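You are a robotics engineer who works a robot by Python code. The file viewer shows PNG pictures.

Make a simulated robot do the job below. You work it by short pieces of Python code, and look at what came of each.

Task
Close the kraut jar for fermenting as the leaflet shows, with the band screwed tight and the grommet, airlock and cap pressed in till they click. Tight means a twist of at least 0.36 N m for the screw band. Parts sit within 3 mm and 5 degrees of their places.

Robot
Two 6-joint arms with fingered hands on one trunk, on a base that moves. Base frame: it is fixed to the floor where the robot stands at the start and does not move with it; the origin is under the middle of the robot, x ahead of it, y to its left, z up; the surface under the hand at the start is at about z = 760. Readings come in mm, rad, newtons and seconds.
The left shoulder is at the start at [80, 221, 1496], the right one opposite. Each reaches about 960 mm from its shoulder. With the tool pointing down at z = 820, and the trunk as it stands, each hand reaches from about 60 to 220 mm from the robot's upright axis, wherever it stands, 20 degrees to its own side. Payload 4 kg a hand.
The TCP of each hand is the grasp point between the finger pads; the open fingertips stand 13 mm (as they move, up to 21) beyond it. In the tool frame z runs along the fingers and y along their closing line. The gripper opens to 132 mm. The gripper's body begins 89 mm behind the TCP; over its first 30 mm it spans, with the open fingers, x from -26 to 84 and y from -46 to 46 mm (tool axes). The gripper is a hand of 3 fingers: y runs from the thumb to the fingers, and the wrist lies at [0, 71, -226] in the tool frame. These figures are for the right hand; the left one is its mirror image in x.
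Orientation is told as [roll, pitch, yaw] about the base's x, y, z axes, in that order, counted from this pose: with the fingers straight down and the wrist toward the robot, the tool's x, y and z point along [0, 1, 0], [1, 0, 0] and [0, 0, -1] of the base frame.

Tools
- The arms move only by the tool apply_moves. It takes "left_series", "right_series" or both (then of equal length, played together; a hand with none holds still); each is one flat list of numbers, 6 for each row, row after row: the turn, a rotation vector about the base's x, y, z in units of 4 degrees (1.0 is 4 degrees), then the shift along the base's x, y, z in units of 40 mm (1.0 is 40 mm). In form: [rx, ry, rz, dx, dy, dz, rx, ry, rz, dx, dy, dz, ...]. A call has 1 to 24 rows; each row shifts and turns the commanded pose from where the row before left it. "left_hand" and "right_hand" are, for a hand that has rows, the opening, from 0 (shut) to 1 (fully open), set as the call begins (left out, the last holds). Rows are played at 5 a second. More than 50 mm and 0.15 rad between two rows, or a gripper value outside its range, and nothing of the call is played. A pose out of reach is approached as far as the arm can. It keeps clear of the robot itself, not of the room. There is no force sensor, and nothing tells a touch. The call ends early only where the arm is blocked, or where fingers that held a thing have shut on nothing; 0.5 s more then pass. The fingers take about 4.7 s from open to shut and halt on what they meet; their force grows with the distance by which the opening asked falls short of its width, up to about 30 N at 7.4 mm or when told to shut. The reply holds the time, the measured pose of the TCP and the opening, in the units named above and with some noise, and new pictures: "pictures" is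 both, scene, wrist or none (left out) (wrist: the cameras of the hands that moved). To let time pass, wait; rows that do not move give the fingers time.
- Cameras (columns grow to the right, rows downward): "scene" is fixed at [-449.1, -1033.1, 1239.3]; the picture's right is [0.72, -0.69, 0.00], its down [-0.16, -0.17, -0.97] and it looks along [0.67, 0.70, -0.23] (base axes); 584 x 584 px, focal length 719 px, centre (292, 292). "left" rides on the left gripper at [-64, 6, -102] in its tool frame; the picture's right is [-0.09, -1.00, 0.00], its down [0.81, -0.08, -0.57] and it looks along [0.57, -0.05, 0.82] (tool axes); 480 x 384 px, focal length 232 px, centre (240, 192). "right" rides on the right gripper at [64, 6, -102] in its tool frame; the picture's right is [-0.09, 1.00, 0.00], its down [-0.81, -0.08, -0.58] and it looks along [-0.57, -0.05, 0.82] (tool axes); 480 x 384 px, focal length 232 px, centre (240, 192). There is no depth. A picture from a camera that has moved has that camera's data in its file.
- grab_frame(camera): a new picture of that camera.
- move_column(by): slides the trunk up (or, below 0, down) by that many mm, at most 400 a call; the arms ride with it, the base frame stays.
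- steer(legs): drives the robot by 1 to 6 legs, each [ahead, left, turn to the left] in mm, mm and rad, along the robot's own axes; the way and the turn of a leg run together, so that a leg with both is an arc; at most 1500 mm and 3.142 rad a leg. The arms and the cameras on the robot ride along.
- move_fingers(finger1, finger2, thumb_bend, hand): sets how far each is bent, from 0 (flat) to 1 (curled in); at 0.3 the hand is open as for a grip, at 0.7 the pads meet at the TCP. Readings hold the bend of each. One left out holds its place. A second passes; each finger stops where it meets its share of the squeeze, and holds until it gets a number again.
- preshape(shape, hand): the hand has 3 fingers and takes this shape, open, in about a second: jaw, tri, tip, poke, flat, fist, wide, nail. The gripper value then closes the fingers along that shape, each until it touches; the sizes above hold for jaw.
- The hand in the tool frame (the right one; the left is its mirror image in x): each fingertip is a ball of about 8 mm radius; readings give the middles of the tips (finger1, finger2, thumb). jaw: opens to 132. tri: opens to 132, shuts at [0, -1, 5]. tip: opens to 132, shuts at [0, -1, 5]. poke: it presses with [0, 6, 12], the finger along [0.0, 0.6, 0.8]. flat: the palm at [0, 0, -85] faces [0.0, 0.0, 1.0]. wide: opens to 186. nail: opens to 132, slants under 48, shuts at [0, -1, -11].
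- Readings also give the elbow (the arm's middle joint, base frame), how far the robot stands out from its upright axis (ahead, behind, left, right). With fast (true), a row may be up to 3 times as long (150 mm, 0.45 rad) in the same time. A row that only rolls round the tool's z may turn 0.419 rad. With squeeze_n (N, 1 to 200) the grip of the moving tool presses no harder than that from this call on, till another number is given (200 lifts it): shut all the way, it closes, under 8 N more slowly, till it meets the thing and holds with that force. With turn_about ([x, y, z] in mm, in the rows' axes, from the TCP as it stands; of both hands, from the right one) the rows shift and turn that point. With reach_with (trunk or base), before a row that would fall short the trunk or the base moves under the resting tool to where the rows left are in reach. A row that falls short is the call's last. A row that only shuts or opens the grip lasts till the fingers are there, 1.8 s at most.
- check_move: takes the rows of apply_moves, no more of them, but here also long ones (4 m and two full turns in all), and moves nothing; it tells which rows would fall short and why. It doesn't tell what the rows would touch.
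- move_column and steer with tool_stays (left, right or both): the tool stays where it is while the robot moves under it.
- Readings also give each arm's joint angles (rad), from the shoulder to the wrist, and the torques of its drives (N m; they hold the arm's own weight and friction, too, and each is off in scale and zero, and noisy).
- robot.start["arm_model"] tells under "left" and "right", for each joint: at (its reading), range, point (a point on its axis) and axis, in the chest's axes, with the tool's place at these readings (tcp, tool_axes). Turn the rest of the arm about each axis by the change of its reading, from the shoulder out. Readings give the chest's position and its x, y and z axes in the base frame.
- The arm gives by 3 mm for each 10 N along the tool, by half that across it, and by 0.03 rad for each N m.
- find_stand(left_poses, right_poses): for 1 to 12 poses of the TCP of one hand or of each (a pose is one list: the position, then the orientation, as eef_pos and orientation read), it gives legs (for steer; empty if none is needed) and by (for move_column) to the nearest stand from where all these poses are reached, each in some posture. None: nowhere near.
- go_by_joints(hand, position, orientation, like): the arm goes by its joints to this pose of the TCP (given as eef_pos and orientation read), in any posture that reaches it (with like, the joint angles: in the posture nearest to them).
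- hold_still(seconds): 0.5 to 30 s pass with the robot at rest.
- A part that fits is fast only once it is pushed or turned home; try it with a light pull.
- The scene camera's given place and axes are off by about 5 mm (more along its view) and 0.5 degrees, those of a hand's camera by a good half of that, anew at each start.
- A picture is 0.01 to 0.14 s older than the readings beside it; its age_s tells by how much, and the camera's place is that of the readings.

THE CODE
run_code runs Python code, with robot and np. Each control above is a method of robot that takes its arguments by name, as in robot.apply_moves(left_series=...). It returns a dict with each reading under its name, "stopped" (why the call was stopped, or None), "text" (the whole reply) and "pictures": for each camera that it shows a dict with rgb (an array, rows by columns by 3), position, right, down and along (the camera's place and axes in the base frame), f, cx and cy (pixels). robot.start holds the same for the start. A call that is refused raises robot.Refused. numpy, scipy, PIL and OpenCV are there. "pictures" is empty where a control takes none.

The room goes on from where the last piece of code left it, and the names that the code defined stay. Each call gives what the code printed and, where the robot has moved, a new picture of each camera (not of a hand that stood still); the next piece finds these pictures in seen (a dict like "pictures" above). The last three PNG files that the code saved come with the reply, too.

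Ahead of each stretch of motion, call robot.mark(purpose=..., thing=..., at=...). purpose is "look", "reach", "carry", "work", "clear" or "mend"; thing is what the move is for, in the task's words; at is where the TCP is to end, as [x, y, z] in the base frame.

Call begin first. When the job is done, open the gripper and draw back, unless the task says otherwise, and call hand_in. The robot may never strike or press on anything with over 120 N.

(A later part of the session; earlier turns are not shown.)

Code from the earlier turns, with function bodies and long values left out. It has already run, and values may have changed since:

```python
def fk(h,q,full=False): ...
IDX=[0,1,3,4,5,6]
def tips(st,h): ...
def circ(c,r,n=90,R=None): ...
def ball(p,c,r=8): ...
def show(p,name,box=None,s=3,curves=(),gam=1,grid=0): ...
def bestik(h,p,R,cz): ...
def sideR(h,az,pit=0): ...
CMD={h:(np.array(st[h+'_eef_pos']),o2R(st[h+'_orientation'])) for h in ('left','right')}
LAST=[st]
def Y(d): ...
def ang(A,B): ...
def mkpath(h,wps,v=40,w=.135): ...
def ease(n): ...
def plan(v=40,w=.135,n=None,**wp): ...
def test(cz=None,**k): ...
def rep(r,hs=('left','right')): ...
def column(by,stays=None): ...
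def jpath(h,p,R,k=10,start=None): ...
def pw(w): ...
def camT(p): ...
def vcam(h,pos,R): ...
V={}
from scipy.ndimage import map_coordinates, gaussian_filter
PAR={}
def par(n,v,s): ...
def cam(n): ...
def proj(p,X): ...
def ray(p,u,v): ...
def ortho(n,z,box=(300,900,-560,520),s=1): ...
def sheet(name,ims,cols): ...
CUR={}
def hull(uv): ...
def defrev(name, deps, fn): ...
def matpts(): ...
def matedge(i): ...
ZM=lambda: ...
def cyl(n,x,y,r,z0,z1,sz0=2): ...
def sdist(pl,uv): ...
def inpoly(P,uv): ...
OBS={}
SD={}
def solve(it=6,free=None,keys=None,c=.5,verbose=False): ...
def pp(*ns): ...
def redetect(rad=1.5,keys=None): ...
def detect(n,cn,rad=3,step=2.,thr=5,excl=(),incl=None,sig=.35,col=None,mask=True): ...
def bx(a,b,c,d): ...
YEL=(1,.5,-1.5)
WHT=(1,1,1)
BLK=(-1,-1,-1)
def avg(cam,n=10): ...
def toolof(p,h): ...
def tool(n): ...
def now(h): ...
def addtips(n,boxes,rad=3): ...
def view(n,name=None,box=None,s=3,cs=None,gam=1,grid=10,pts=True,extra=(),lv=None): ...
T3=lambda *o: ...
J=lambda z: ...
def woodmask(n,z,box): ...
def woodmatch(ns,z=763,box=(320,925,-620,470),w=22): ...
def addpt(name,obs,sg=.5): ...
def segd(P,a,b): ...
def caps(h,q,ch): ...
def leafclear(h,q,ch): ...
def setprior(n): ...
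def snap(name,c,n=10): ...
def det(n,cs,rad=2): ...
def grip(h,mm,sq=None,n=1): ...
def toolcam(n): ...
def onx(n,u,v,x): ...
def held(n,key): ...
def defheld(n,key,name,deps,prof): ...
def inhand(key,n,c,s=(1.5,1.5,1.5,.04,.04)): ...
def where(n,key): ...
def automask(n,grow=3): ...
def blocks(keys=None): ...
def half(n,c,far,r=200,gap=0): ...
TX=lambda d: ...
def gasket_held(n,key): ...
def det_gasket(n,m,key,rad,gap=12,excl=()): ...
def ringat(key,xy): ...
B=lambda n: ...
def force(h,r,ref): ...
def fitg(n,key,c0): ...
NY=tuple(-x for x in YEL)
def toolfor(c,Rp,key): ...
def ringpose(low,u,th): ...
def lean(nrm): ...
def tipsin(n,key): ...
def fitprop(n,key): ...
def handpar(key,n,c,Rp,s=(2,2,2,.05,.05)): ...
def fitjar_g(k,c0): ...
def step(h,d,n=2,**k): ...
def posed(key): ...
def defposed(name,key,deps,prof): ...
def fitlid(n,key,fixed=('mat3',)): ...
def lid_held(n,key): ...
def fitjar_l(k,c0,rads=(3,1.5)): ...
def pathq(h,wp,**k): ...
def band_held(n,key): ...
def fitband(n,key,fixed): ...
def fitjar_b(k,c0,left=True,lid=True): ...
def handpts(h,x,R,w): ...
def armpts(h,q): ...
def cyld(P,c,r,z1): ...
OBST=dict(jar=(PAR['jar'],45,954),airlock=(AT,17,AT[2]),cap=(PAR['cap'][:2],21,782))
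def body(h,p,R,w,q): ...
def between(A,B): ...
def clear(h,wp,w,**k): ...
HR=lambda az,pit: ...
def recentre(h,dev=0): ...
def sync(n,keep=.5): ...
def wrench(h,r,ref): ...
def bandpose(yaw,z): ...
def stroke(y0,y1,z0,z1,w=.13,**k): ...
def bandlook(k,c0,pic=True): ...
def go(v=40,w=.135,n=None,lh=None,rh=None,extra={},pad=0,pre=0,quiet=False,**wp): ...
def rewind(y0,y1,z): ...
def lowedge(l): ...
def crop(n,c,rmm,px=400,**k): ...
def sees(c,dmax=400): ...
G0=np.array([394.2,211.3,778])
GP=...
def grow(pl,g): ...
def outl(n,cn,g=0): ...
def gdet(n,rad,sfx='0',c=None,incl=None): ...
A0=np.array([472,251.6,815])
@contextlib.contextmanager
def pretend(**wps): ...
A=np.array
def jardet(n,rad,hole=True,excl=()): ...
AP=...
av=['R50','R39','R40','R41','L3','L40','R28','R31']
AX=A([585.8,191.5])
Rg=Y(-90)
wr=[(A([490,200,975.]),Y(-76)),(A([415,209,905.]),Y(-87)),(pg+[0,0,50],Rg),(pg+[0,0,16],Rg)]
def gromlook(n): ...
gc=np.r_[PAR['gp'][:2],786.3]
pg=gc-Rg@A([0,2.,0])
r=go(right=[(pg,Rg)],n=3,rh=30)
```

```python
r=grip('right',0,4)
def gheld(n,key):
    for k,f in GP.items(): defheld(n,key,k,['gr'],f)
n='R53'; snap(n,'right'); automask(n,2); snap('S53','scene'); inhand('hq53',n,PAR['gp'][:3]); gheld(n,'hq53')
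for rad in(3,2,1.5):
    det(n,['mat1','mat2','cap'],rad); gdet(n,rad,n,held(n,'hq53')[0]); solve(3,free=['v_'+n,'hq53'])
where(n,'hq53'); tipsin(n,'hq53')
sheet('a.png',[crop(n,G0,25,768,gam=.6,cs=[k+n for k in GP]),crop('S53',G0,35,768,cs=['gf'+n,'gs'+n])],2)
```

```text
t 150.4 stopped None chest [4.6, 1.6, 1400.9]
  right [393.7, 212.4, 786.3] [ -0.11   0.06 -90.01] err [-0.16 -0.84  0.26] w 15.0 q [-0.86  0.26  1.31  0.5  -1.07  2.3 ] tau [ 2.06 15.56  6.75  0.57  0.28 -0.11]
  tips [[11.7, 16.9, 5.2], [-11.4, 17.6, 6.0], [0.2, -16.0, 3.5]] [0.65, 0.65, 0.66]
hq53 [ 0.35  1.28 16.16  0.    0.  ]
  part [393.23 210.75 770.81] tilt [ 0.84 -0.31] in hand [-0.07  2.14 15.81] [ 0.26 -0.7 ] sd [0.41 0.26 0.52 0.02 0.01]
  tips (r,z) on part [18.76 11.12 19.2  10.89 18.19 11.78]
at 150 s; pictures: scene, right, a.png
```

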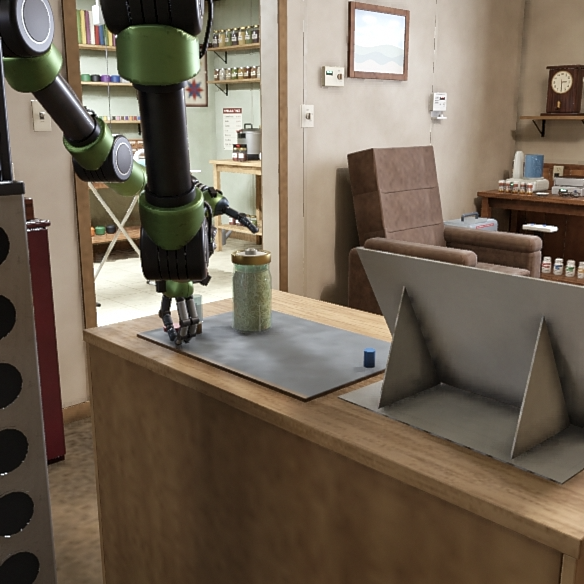

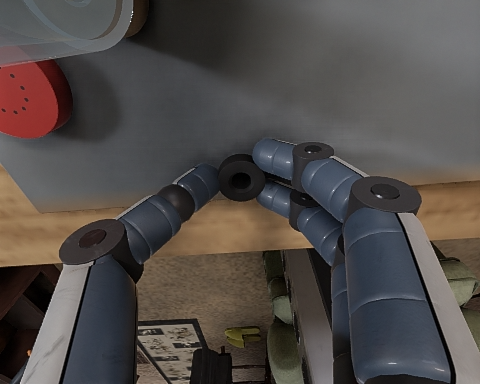

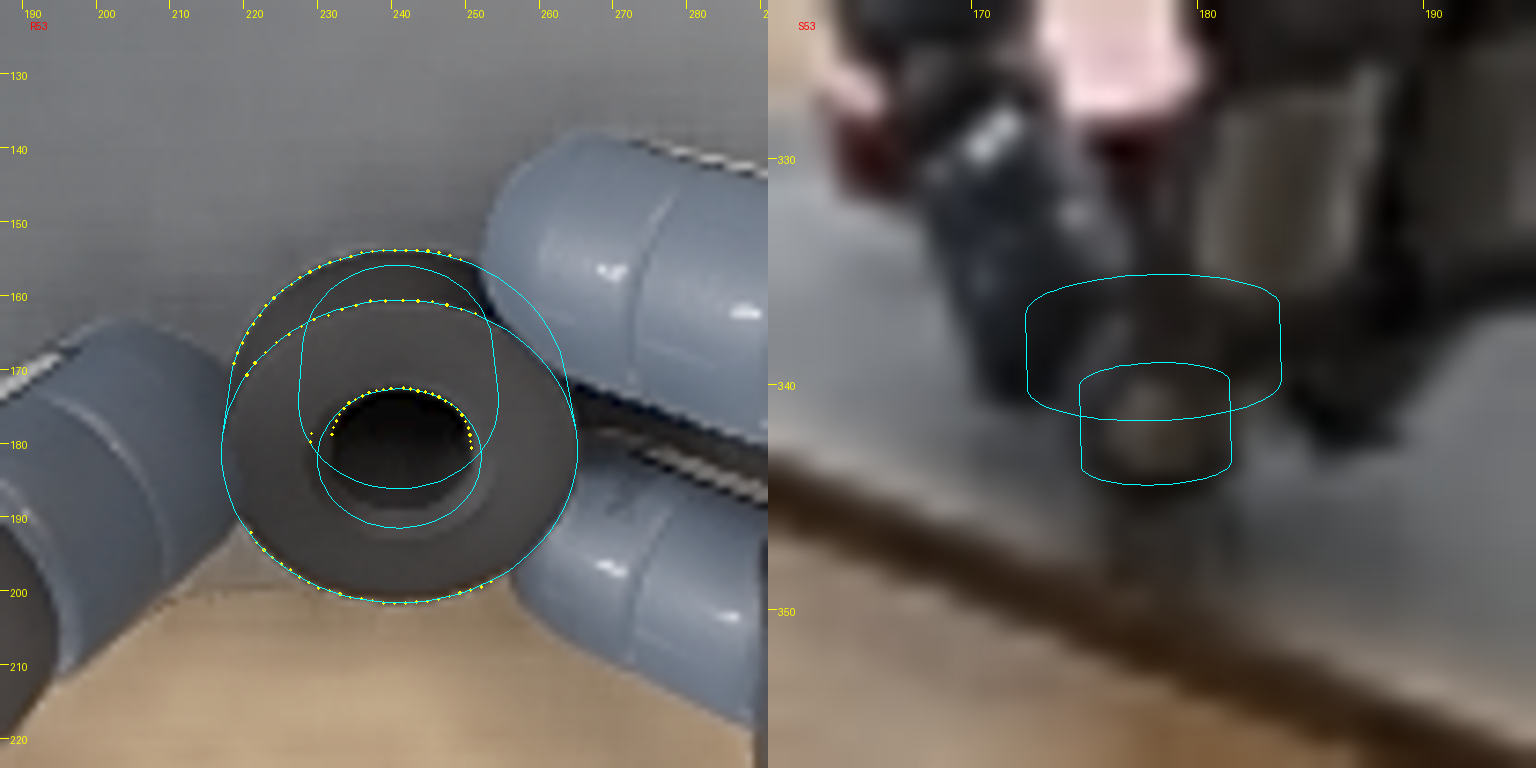

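```python
PAR['bo'][:]=[585.8,191.6,952.8]
Rj=Y(-55); HQ=A([0,2.1,16.0]); pj=PAR['bo']+[0,0,6]-Rj@HQ
p0=CMD['right'][0]
wr=[(p0+[0,0,30],Rg),(p0+[8,-3,110],Y(-86)),(A([470,200,975.]),Y(-72)),(pj+[-35,1,22],Y(-58)),(pj+[-3,0,12],Rj),(pj,Rj)]
test(right=wr,v=30); clear('right',wr,16,v=30)
robot.mark(purpose='carry',thing='grommet',at=(pj-[0,0,13]).tolist())
r=go(right=wr,v=30)
def gheldlook(k,c0,pic=True):
    n,l,key='R'+k,'L'+k,'hq'+k
    snap(n,'right');snap(l,'left');snap('S'+k,'scene'); automask(n,2); automask(l)
    par(key,c0,[.7,.7,.7,.03,.03]); gheld(n,key)
    for rad in(3,2,1.5):
        jardet(n,rad,hole=False,excl=[outl(n,'gf'+n,2)]); jardet(l,rad); gdet(n,rad,n,held(n,key)[0]); solve(3,free=['v_'+n,'v_'+l,key])
    c,Rp=where(n,key); print('  from hole',c-PAR['bo']); tipsin(n,key); pp('v_'+n,'v_'+l)
    if pic:
        cs=[k_+n for k_ in GP]+['boh','bot']
        sheet('a.png',[crop(n,PAR['bo']+[0,0,8],25,700,gam=.7,cs=cs),crop(l,PAR['bo']+[0,0,8],25,700,gam=.7,cs=['gf'+n,'gs'+n,'bob']),crop(n,PAR['bo']+[0,0,8],25,700,gam=.7,cs=[]),crop(l,PAR['bo']+[0,0,8],25,700,gam=.7,cs=[])],2)
    return c
gheldlook('54',PAR['hq53']); sync('R54'); refG=r
```

```text
right 12 rows; margins 0.68 0.65 0.64 0.63 0.53 0.43 0.35 0.29 0.24 0.22 0.25 0.28 end q [-0.58  0.85  0.89  0.71 -1.73  1.66] elbow [ 337.41  -51.93 1184.65]
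every row is in reach
right fingertips at the last pose, as now bent (base frame): [[605.0, 186.0, 969.0], [585.0, 172.0, 968.0], [576.0, 206.0, 970.0]]
   jar [52, 52, 52, 63, 74, 78, 55, 33, 26, 29, 20, 7]
   airlock [37, 49, 52, 58, 70, 87, 104, 117, 132, 146, 150, 142]
   cap [55, 70, 91, 116, 141, 165, 187, 203, 220, 233, 236, 227]
   mat [16, 42, 76, 108, 138, 166, 187, 200, 210, 213, 204, 191]
   other [103, 90, 78, 71, 61, 62, 71, 86, 110, 107, 103, 98]
   leaf [212, 212, 210, 205, 196, 183, 170, 160, 154, 157, 165, 166]
t 153.4 stopped None chest [4.9, 2.5, 1400.3]
  right [585.3, 192.1, 974.8] [ -0.23  -0.06 -55.18] err [ 0.7  -1.22  0.  ] w 15.8 q [-0.58  0.84  0.91  0.71 -1.73  1.66] tau [ 1.7  24.39  6.17  0.67  0.07 -0.03]
  part [586.56 190.61 958.5 ] tilt [1.84 0.33] in hand [-0.25  2.14 15.59] [ 0.88 -1.56] sd [0.31 0.25 0.41 0.01 0.01]
  from hole [ 0.76 -0.99  5.7 ]
  tips (r,z) on part [18.67 11.24 19.5  10.64 18.32 11.37]
v_R54 [-0.92  0.04  0.54  0.35 -2.02  0.71] +- [0.13 0.12 0.16 0.62 0.73 0.92]
v_L54 [-0.39  0.07  0.3  -1.32  0.11 -0.05] +- [0.33 0.48 0.27 1.04 1.16 1.06]
  right true [585.56 192.55 974.09] [ -0.14  -0.1  -55.1 ] minus cmd [ 0.96 -0.77 -0.71] dev [ 0.79 -0.81 -0.67] [-0.16  0.06 -0.1 ]
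at 153 s; pictures: scene, right, a.png
```

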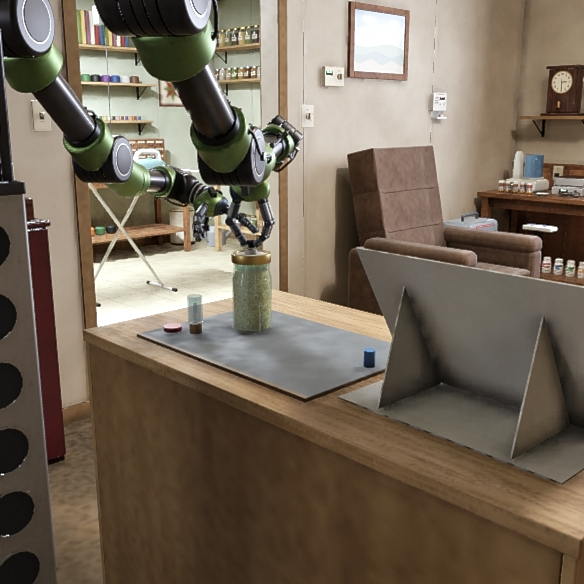

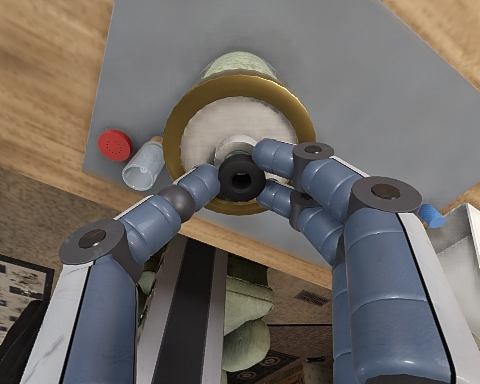

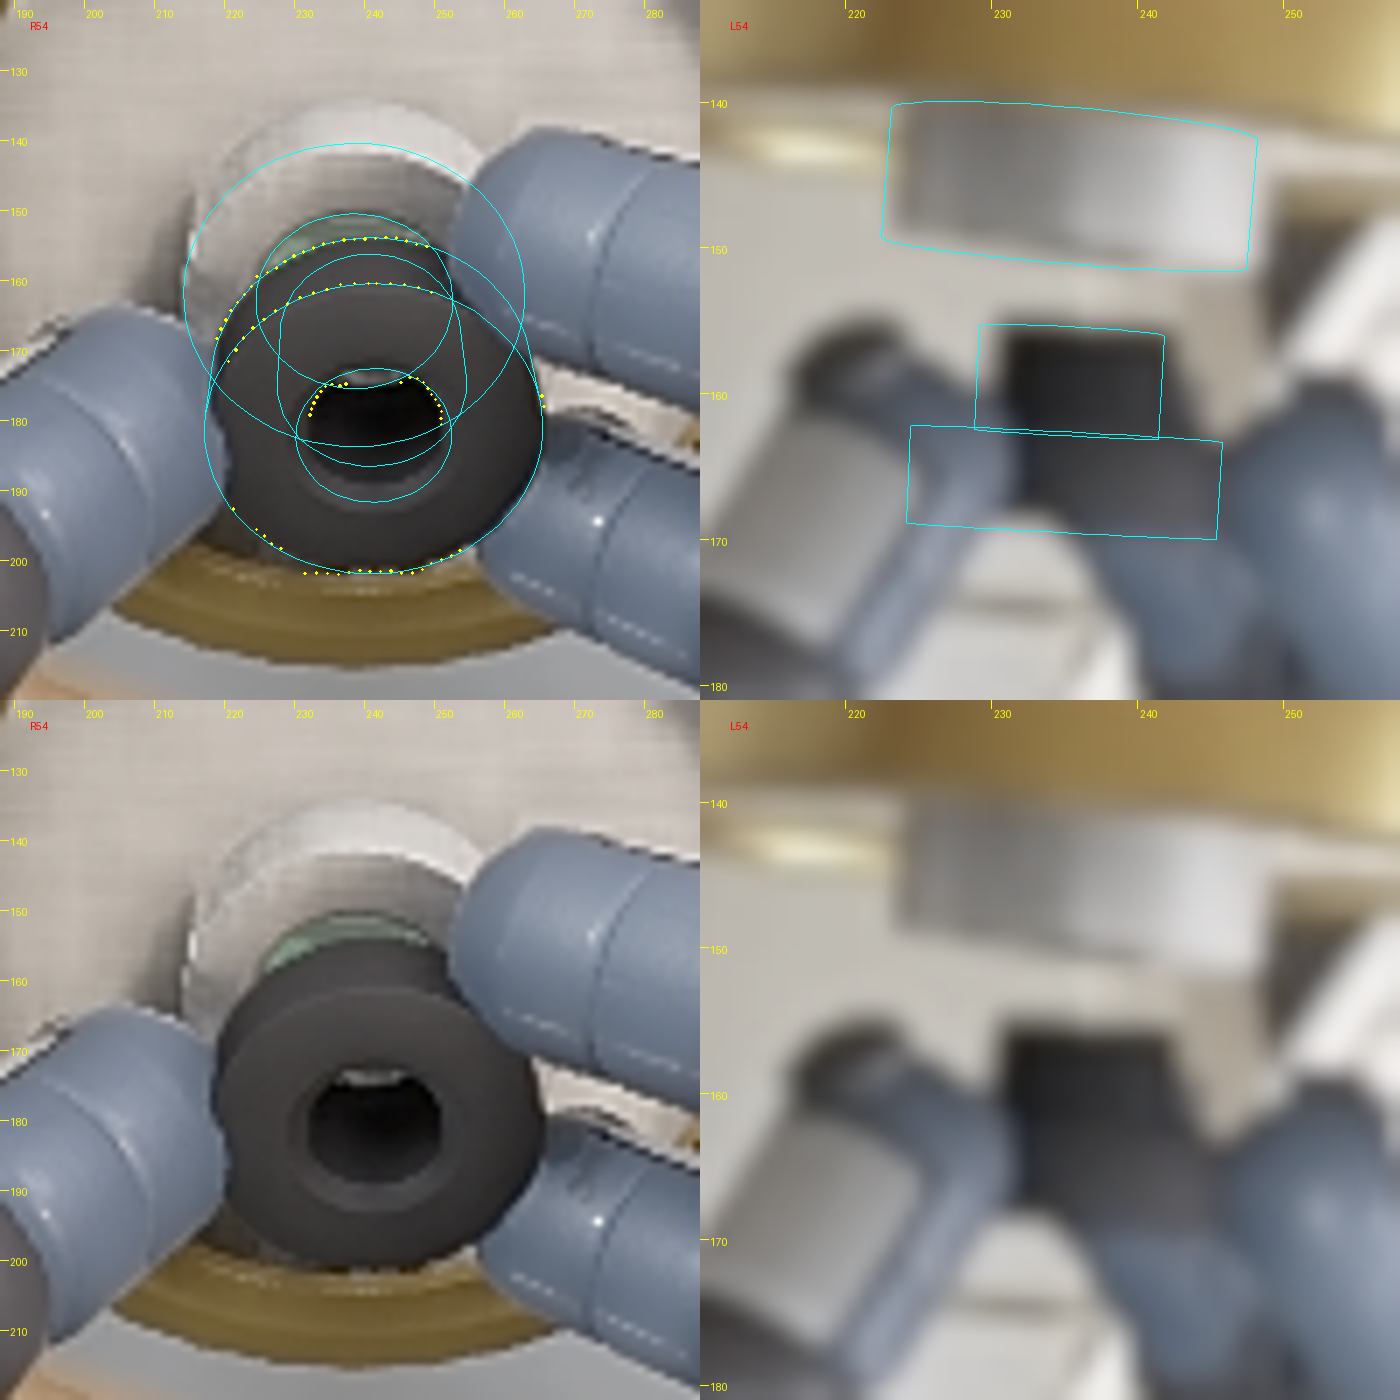

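```python
HQ=A([-0.05,2.14,15.8])
pj=PAR['bo']+[0,0,-2]-Rj@HQ
r=go(right=[(pj,Rj)],n=4)
gheldlook('55',PAR['hq53']); sync('R55'); force('right',r,refG)
```

```text
t 154.4 stopped None chest [5.0, 2.5, 1400.3]
  right [584.9, 192.3, 967.6] [ -0.23  -0.06 -55.18] err [ 0.29 -1.08  1.  ] w 15.8 q [-0.58  0.84  0.9   0.7  -1.71  1.66] tau [ 1.7  23.36  6.67  0.69  0.17 -0.11]
  part [585.64 191.41 951.58] tilt [ 0.67 -0.39] in hand [-0.15  2.2  15.63] [ 0.91 -0.22] sd [0.33 0.23 0.41 0.01 0.01]
  from hole [-0.16 -0.19 -1.22]
  tips (r,z) on part [18.72 11.01 19.35 10.98 18.39 11.39]
v_R55 [ 0.97 -0.36  0.91 -0.3  -2.13  0.94] +- [0.12 0.11 0.15 0.61 0.73 0.92]
v_L55 [-0.41  0.02  0.39 -1.5   0.18 -0.08] +- [0.33 0.48 0.27 1.04 1.16 1.06]
  right true [584.49 193.36 967.2 ] [ -0.1   -0.21 -55.12] minus cmd [-0.12 -0.02  0.6 ] dev [ 0.26 -0.4   0.25] [-0.23 -0.03 -0.12]
  force on hand about [-0.43 -0.32 -0.26] dtau [ 0.   -1.03  0.5   0.02  0.1  -0.08]
at 154 s; pictures: scene, right, a.png
```

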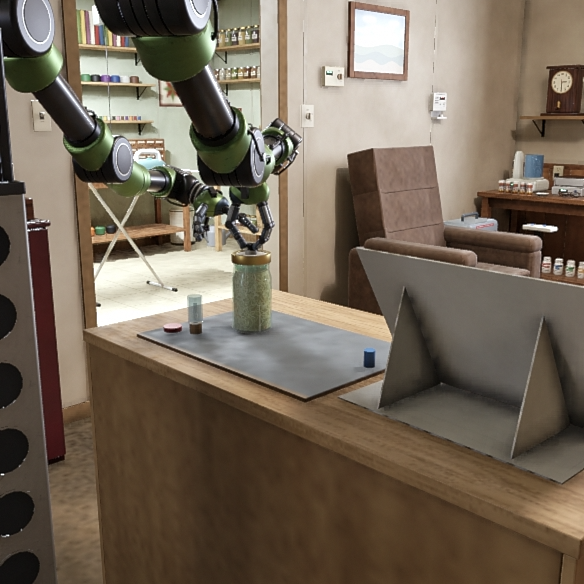

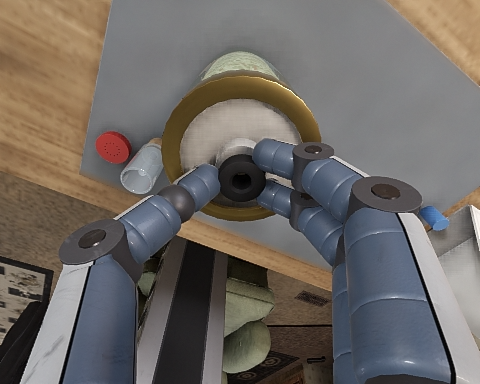

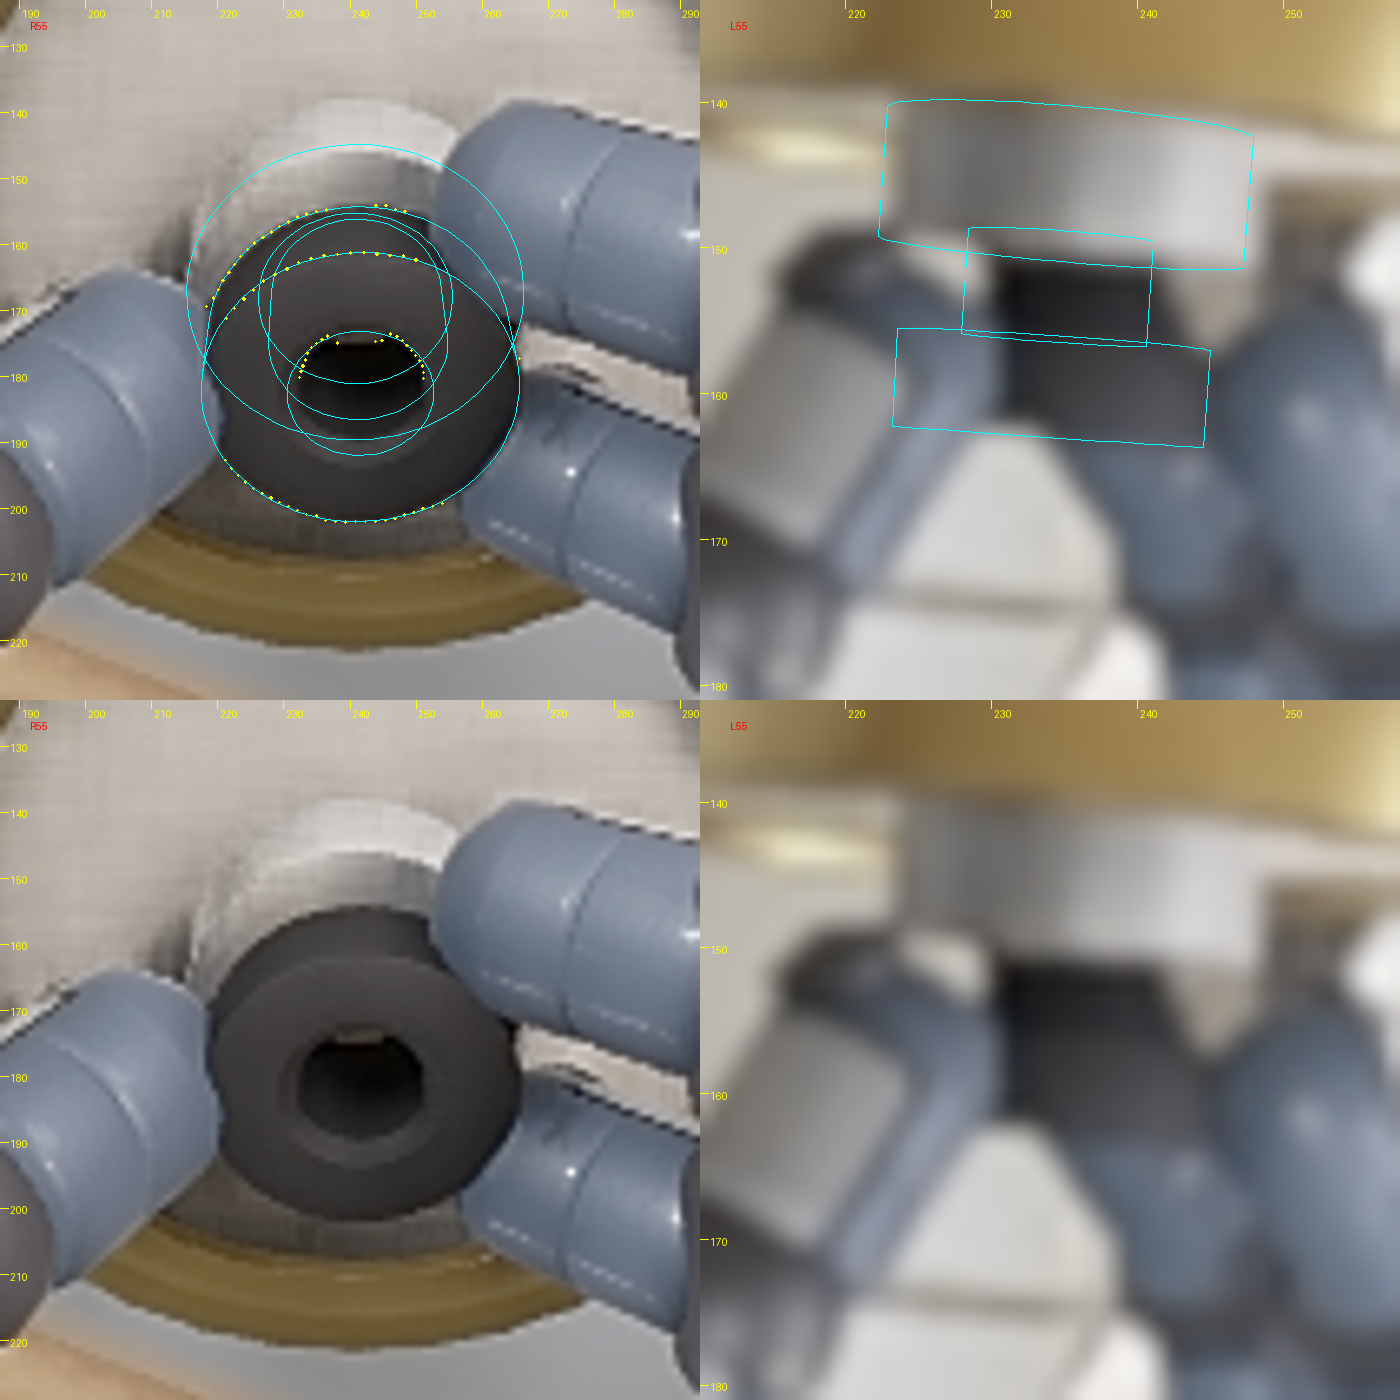

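```python
pj=PAR['bo']+[0,0,-5.2]-Rj@HQ
r=go(right=[(pj,Rj)],n=3)
gheldlook('56',PAR['hq53']); force('right',r,refG)
```

```text
t 155.3 stopped None chest [4.8, 2.4, 1400.3]
  right [584.5, 192.5, 963.9] [ -0.23  -0.06 -55.18] err [-0.11 -0.88  0.5 ] w 15.9 q [-0.58  0.84  0.88  0.7  -1.7   1.65] tau [ 2.21 23.73  6.07  0.61  0.24 -0.25]
  part [585.45 191.47 947.5 ] tilt [ 1.49 -0.3 ] in hand [-0.3   2.08 15.74] [ 1.29 -0.87] sd [0.32 0.24 0.4  0.01 0.01]
  from hole [-0.35 -0.13 -5.3 ]
  tips (r,z) on part [18.77 11.35 19.37 11.05 18.34 11.39]
v_R56 [-0.69 -0.7   0.95  1.49 -0.72  0.18] +- [0.11 0.11 0.14 0.61 0.71 0.92]
v_L56 [-0.4   0.07  0.35 -1.45  0.3  -0.05] +- [0.33 0.48 0.27 1.04 1.16 1.05]
  force on hand about [-0.92 -0.69  1.16] dtau [ 0.51 -0.66 -0.1  -0.06  0.17 -0.22]
at 155 s; pictures: scene, right, a.png
```

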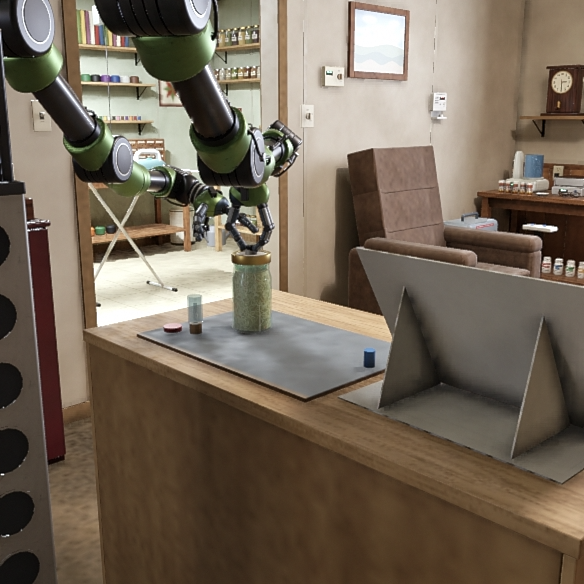

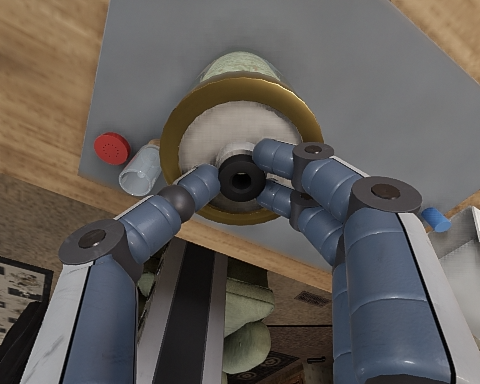

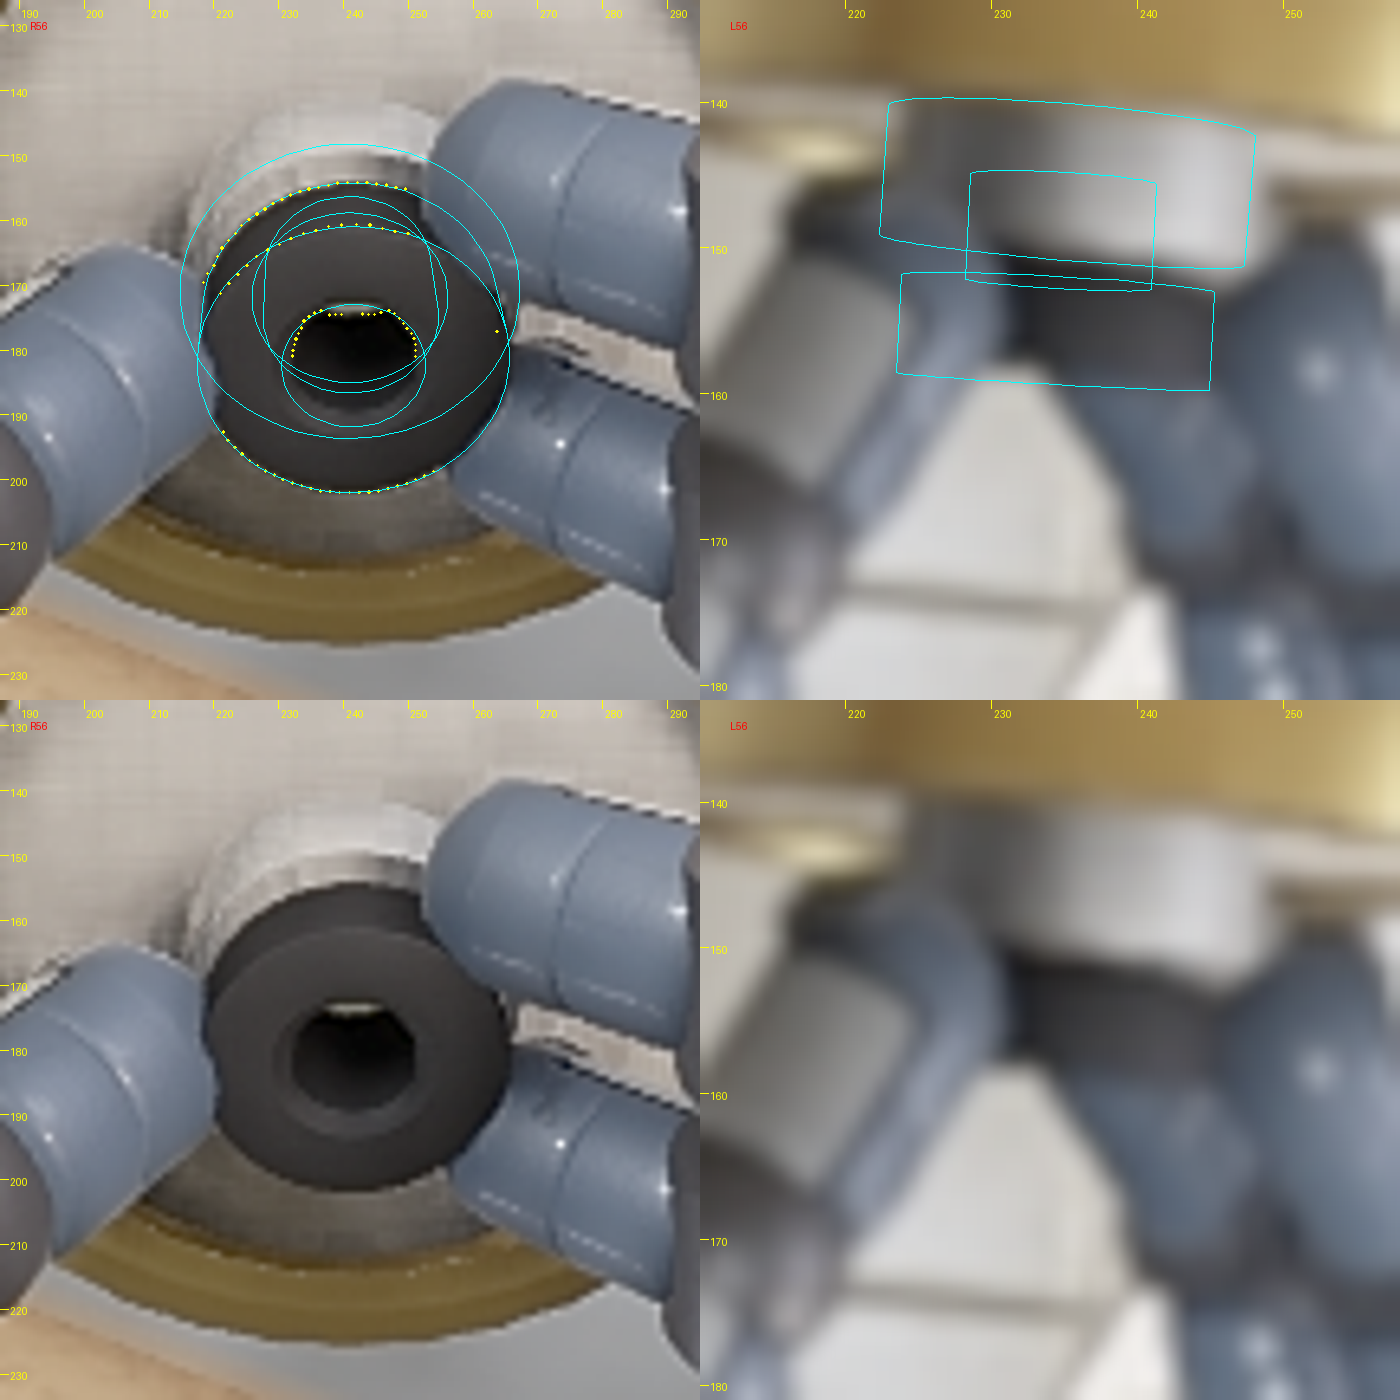

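```python
ztop=PAR['bo'][2]+7.3
pp_=np.r_[PAR['bo'][:2],ztop+13]-Rj@A([0,3.5,0])
robot.mark(purpose='work',thing='grommet',at=pp_.tolist())
r=go(right=[(pp_+[0,0,5.5],Rj)],n=3,rh=25,pre=1)
def gstat(k,pic=True,z0=None):
    n,l,key='R'+k,'L'+k,'gq'+k
    snap(n,'right');snap(l,'left');snap('S'+k,'scene'); automask(n,2); automask(l)
    par(key,np.r_[PAR['bo']-[0,0,7],0,0],[.7,.7,2,.02,.02])
    for c,f in GP.items(): defposed(c+k,key,['gr'],f)
    for rad in(3,2,1.5):
        jardet(n,rad,hole=False,excl=[outl(n,'gf'+k,2)]); jardet(l,rad); gdet(n,rad,k,PAR[key][:3]); OBS.pop((n,'gh'+k),None); solve(3,free=['v_'+n,'v_'+l,key])
    print('grommet from hole',PAR[key][:3]-PAR['bo'],np.degrees(PAR[key][3:]),SD[key])
    if pic:
        cs=['gf'+k,'gt'+k,'bot']
        sheet('a.png',[crop(n,PAR['bo']+[0,0,8],25,700,gam=.7,cs=cs),crop(l,PAR['bo']+[0,0,8],25,700,gam=.7,cs=['gf'+k,'bob']),crop(n,PAR['bo']+[0,0,8],25,700,gam=.7,cs=[]),crop(l,PAR['bo']+[0,0,8],25,700,gam=.7,cs=[])],2)
gstat('57'); sync('R57')
```

```text
t 157.4 stopped None chest [5.0, 2.5, 1400.3]
  right [584.2, 193.6, 978.8] [ -0.23  -0.06 -55.18] err [ 0.41 -0.87  0.2 ] w 24.4 q [-0.58  0.84  0.93  0.71 -1.73  1.68] tau [ 2.4  24.52  6.56  0.74 -0.03 -0.07]
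grommet from hole [-0.38 -0.16 -6.1 ] [-0.05  1.65] [0.34 0.25 0.54 0.01 0.01]
  right true [583.6  194.45 977.94] [ -0.11  -0.19 -55.08] minus cmd [-0.2  -0.02 -0.66] dev [-0.06 -0.21 -0.51] [-0.22 -0.01 -0.08]
at 157 s; pictures: scene, right, a.png
```

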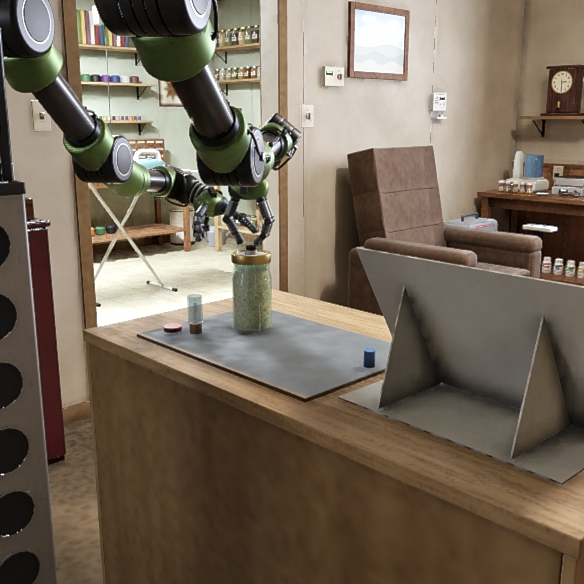

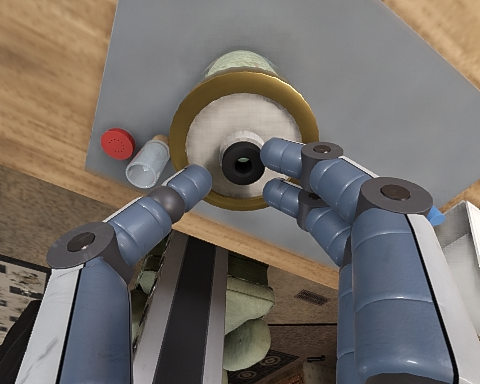

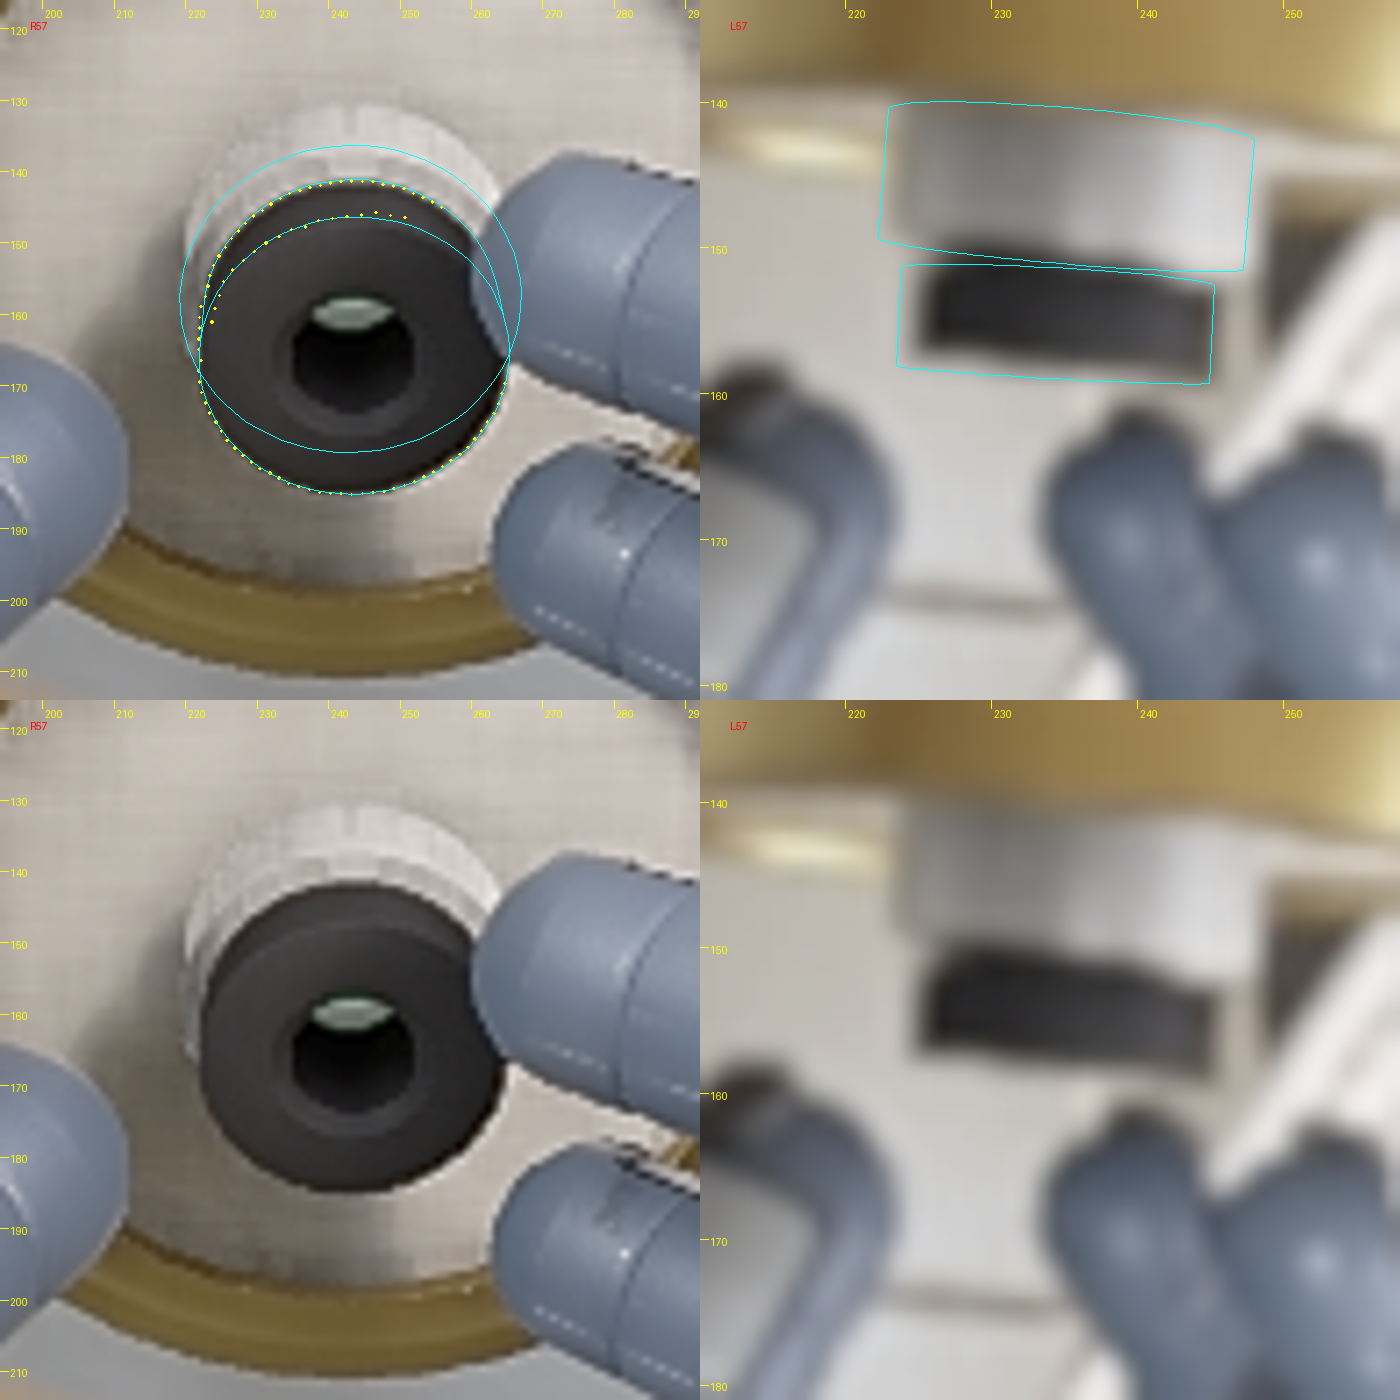

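```python
refG2=LAST[0]
r=go(right=[(pp_+[0,0,-10],Rj)],n=6,rh=0,pre=1,extra=dict(squeeze_n=30))
print(r['right_fingertips']); force('right',r,refG2)
snap('R58','right');snap('L58','left'); automask('R58',2); automask('L58')
for rad in(3,1.5): jardet('R58',rad,hole=False,excl=[outl('R58','gf57',2)]); jardet('L58',rad); solve(3,free=['v_R58','v_L58'])
print(tool('R58')[0]-pp_)
sheet('a.png',[crop('R58',PAR['bo']+[0,0,8],25,700,gam=.7,cs=['gf57','bot']),crop('L58',PAR['bo']+[0,0,8],25,700,gam=.7,cs=[])],2)
```

```text
t 160.0 stopped None chest [3.1, 0.9, 1402.4]
  right [585.2, 193.8, 972.1] [  0.17   0.17 -55.29] err [ 1.41 -0.67  9.  ] w 0.0 q [-0.58  0.84  0.89  0.71 -1.71  1.65] tau [-1.04 15.56  1.8   0.86  0.44 -0.4 ]
[[12.7, 0.7, 1.4], [-12.4, -0.8, 2.5], [-0.5, 2.5, 0.4]]
  force on hand about [ 0.98 -5.89 15.31] dtau [-3.44 -8.96 -4.76  0.12  0.47 -0.33]
[ 2.09 -2.06 -1.04]
at 160 s; pictures: scene, right, a.png
```

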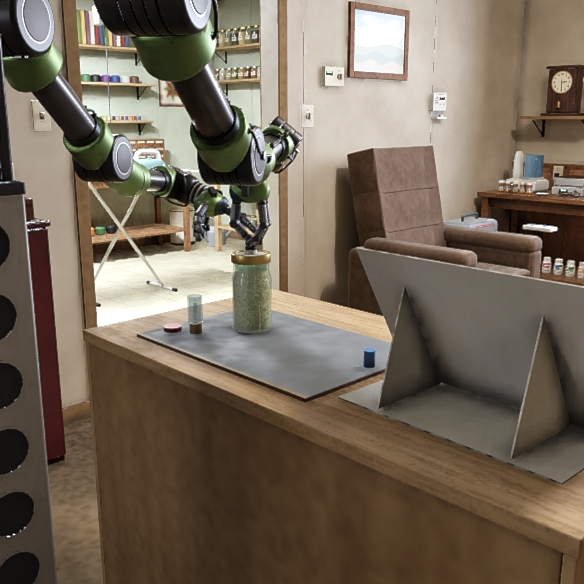

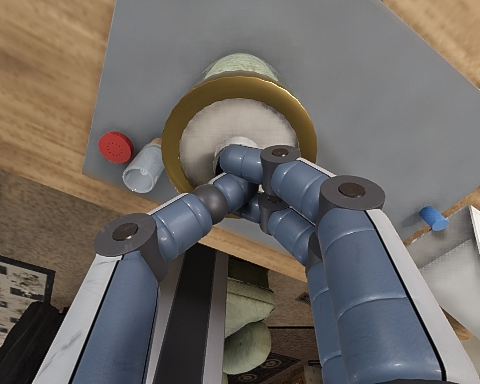

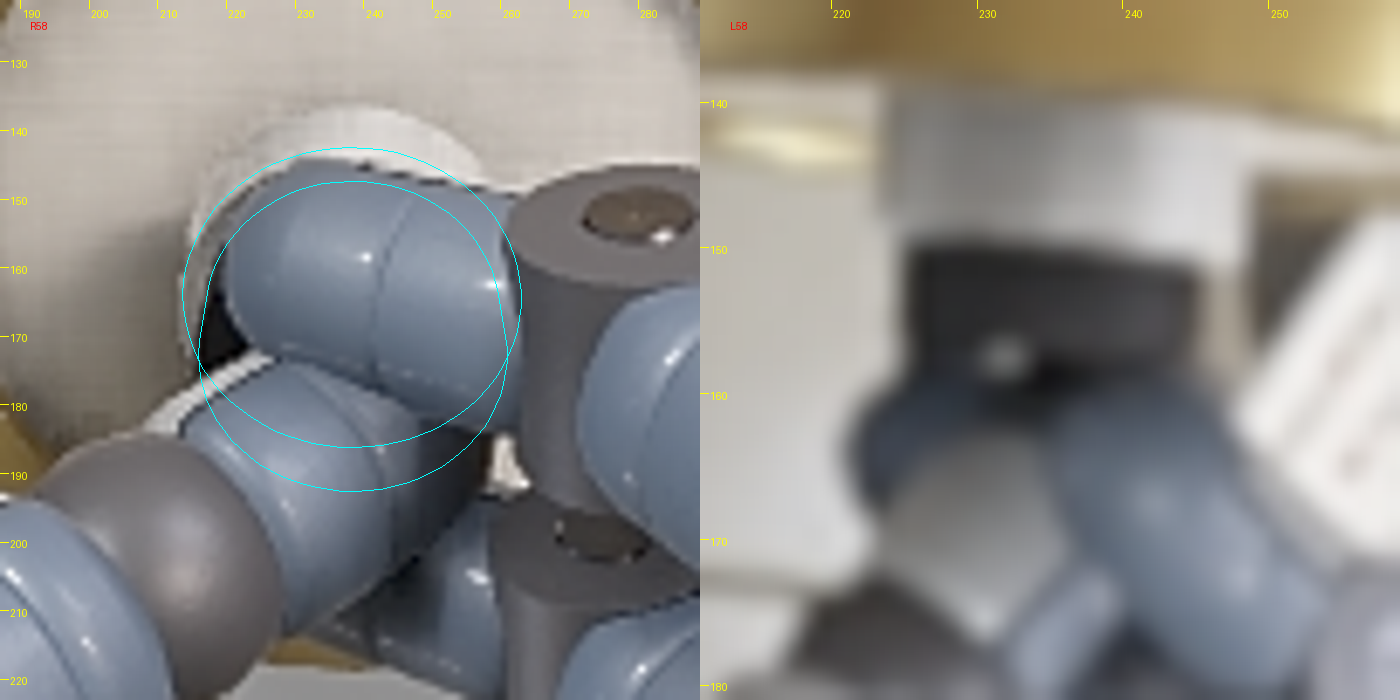

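```python
snap('S58','scene')
from scipy.optimize import least_squares
from scipy.ndimage import gaussian_filter
def reg(a,b,box):
    I=gaussian_filter(V[a]['rgb'].astype(float),(.7,.7,0)); K=gaussian_filter(V[b]['rgb'].astype(float),(.7,.7,0)); yy,xx=np.mgrid[box[1]:box[3],box[0]:box[2]]
    f=lambda p: np.concatenate([(map_coordinates(K[...,i],[yy+p[1],xx+p[0]],order=3)*p[2]+p[3]-I[yy,xx,i]).ravel() for i in range(3)])
    s=least_squares(f,[0,0,1,0],loss='soft_l1',f_scale=4,diff_step=None,x_scale=[1,1,.1,10]); return s.x[:2]
for a,b in(('S50','S57'),('S57','S58')):
    print(a,b,'band',reg(a,b,(228,256,275,268)),'base',reg(a,b,(229,310,276,336)),'left hand',reg(a,b,(120,165,180,195)))
print('left cam band',reg('L57','L58',(190,112,284,140)),'jar low',reg('L57','L58',(200,5,285,40)),'background',reg('L57','L58',(300,90,480,170)),'airlock',reg('L57','L58',(80,3,130,42)))
x,R,pts,axs=fk('right',LAST[0]['right_joint angles'],True); print([axs[i] for i in IDX])
pp('v_R58'); solve(1,free=['v_R58'],keys=[k for k in OBS if k[0]=='R58'],verbose=True)
sheet('a.png',[view('S57',box=(215,230,290,340),s=7,cs=[]),view('S58',box=(215,230,290,340),s=7,cs=[])],2)
```

```text
S50 S57 band [-0.01 -0.02] base [0.01 0.01] left hand [ 0. -0.]
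S57 S58 band [-0.28 -0.05] base [-0.06  0.  ] left hand [ 0.11 -0.52]
left cam band [ 0.21 -1.04] jar low [ 0.16 -1.66] background [0. 0.] airlock [-0.13 -0.74]
[array([ 0.,  0., -1.]), array([ 0.55, -0.84,  0.  ]), array([ 0.55, -0.84,  0.  ]), array([0.83, 0.54, 0.17]), array([ 0.51, -0.58, -0.64]), array([-0.36,  0.53, -0.77])]
v_R58 [-0.93 -1.24  0.17  2.33 -1.    0.06] +- [0.13 0.12 0.2  0.66 0.76 0.92]
Traceback (most recent call last):
  File "code82", line 12, in <module>
    pp('v_R58'); solve(1,free=['v_R58'],keys=[k for k in OBS if k[0]=='R58'],verbose=True)
                 ~~~~~^^^^^^^^^^^^^^^^^^^^^^^^^^^^^^^^^^^^^^^^^^^^^^^^^^^^^^^^^^^^^^^^^^^^
  File "code14", line 74, in solve
    B=blocks(keys); names=[n for n in PAR if (free is None or n in free) and any(n in b[1] for b in B)]
  File "code30", line 12, in blocks
    return [b for b in B if keys is None or keys(b[0])]
                                            ~~~~^^^^^^
TypeError: 'list' object is not callable
at 160 s; pictures: none, as the robot has not moved
```

```python
r=go(right=[(pp_+[0.8,-2.2,-17],Rj)],n=4)
print(r['right_fingertips']); force('right',r,refG2)
snap('R59','right');snap('L59','left');snap('S59','scene')
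print('band',reg('S57','S59',(228,256,275,268)),'base',reg('S57','S59',(229,310,276,336)),'left cam band',reg('L57','L59',(190,112,284,140)))
sheet('a.png',[view(l,box=(212,132,260,175),s=12,gam=.6,cs=[]) for l in('L57','L58','L59')],3)
```

```text
t 161.1 stopped None chest [0.5, 0.1, 1401.6]
  right [585.8, 192.0, 971.4] [  0.4    0.34 -55.18] err [ 1.21 -0.27 15.3 ] w 0.0 q [-0.57  0.84  0.89  0.71 -1.71  1.64] tau [-0.39  9.54 -1.4   0.15  0.59 -0.6 ]
[[11.6, 0.7, 1.2], [-11.6, -1.1, 1.2], [-0.5, 2.4, -1.1]]
  force on hand about [-0.2  -6.64 25.31] dtau [ -2.79 -14.98  -7.96  -0.59   0.62  -0.53]
band [-0.04  0.  ] base [-0.02 -0.03] left cam band [ 1.28 -1.49]
at 161 s; pictures: scene, a.png
```

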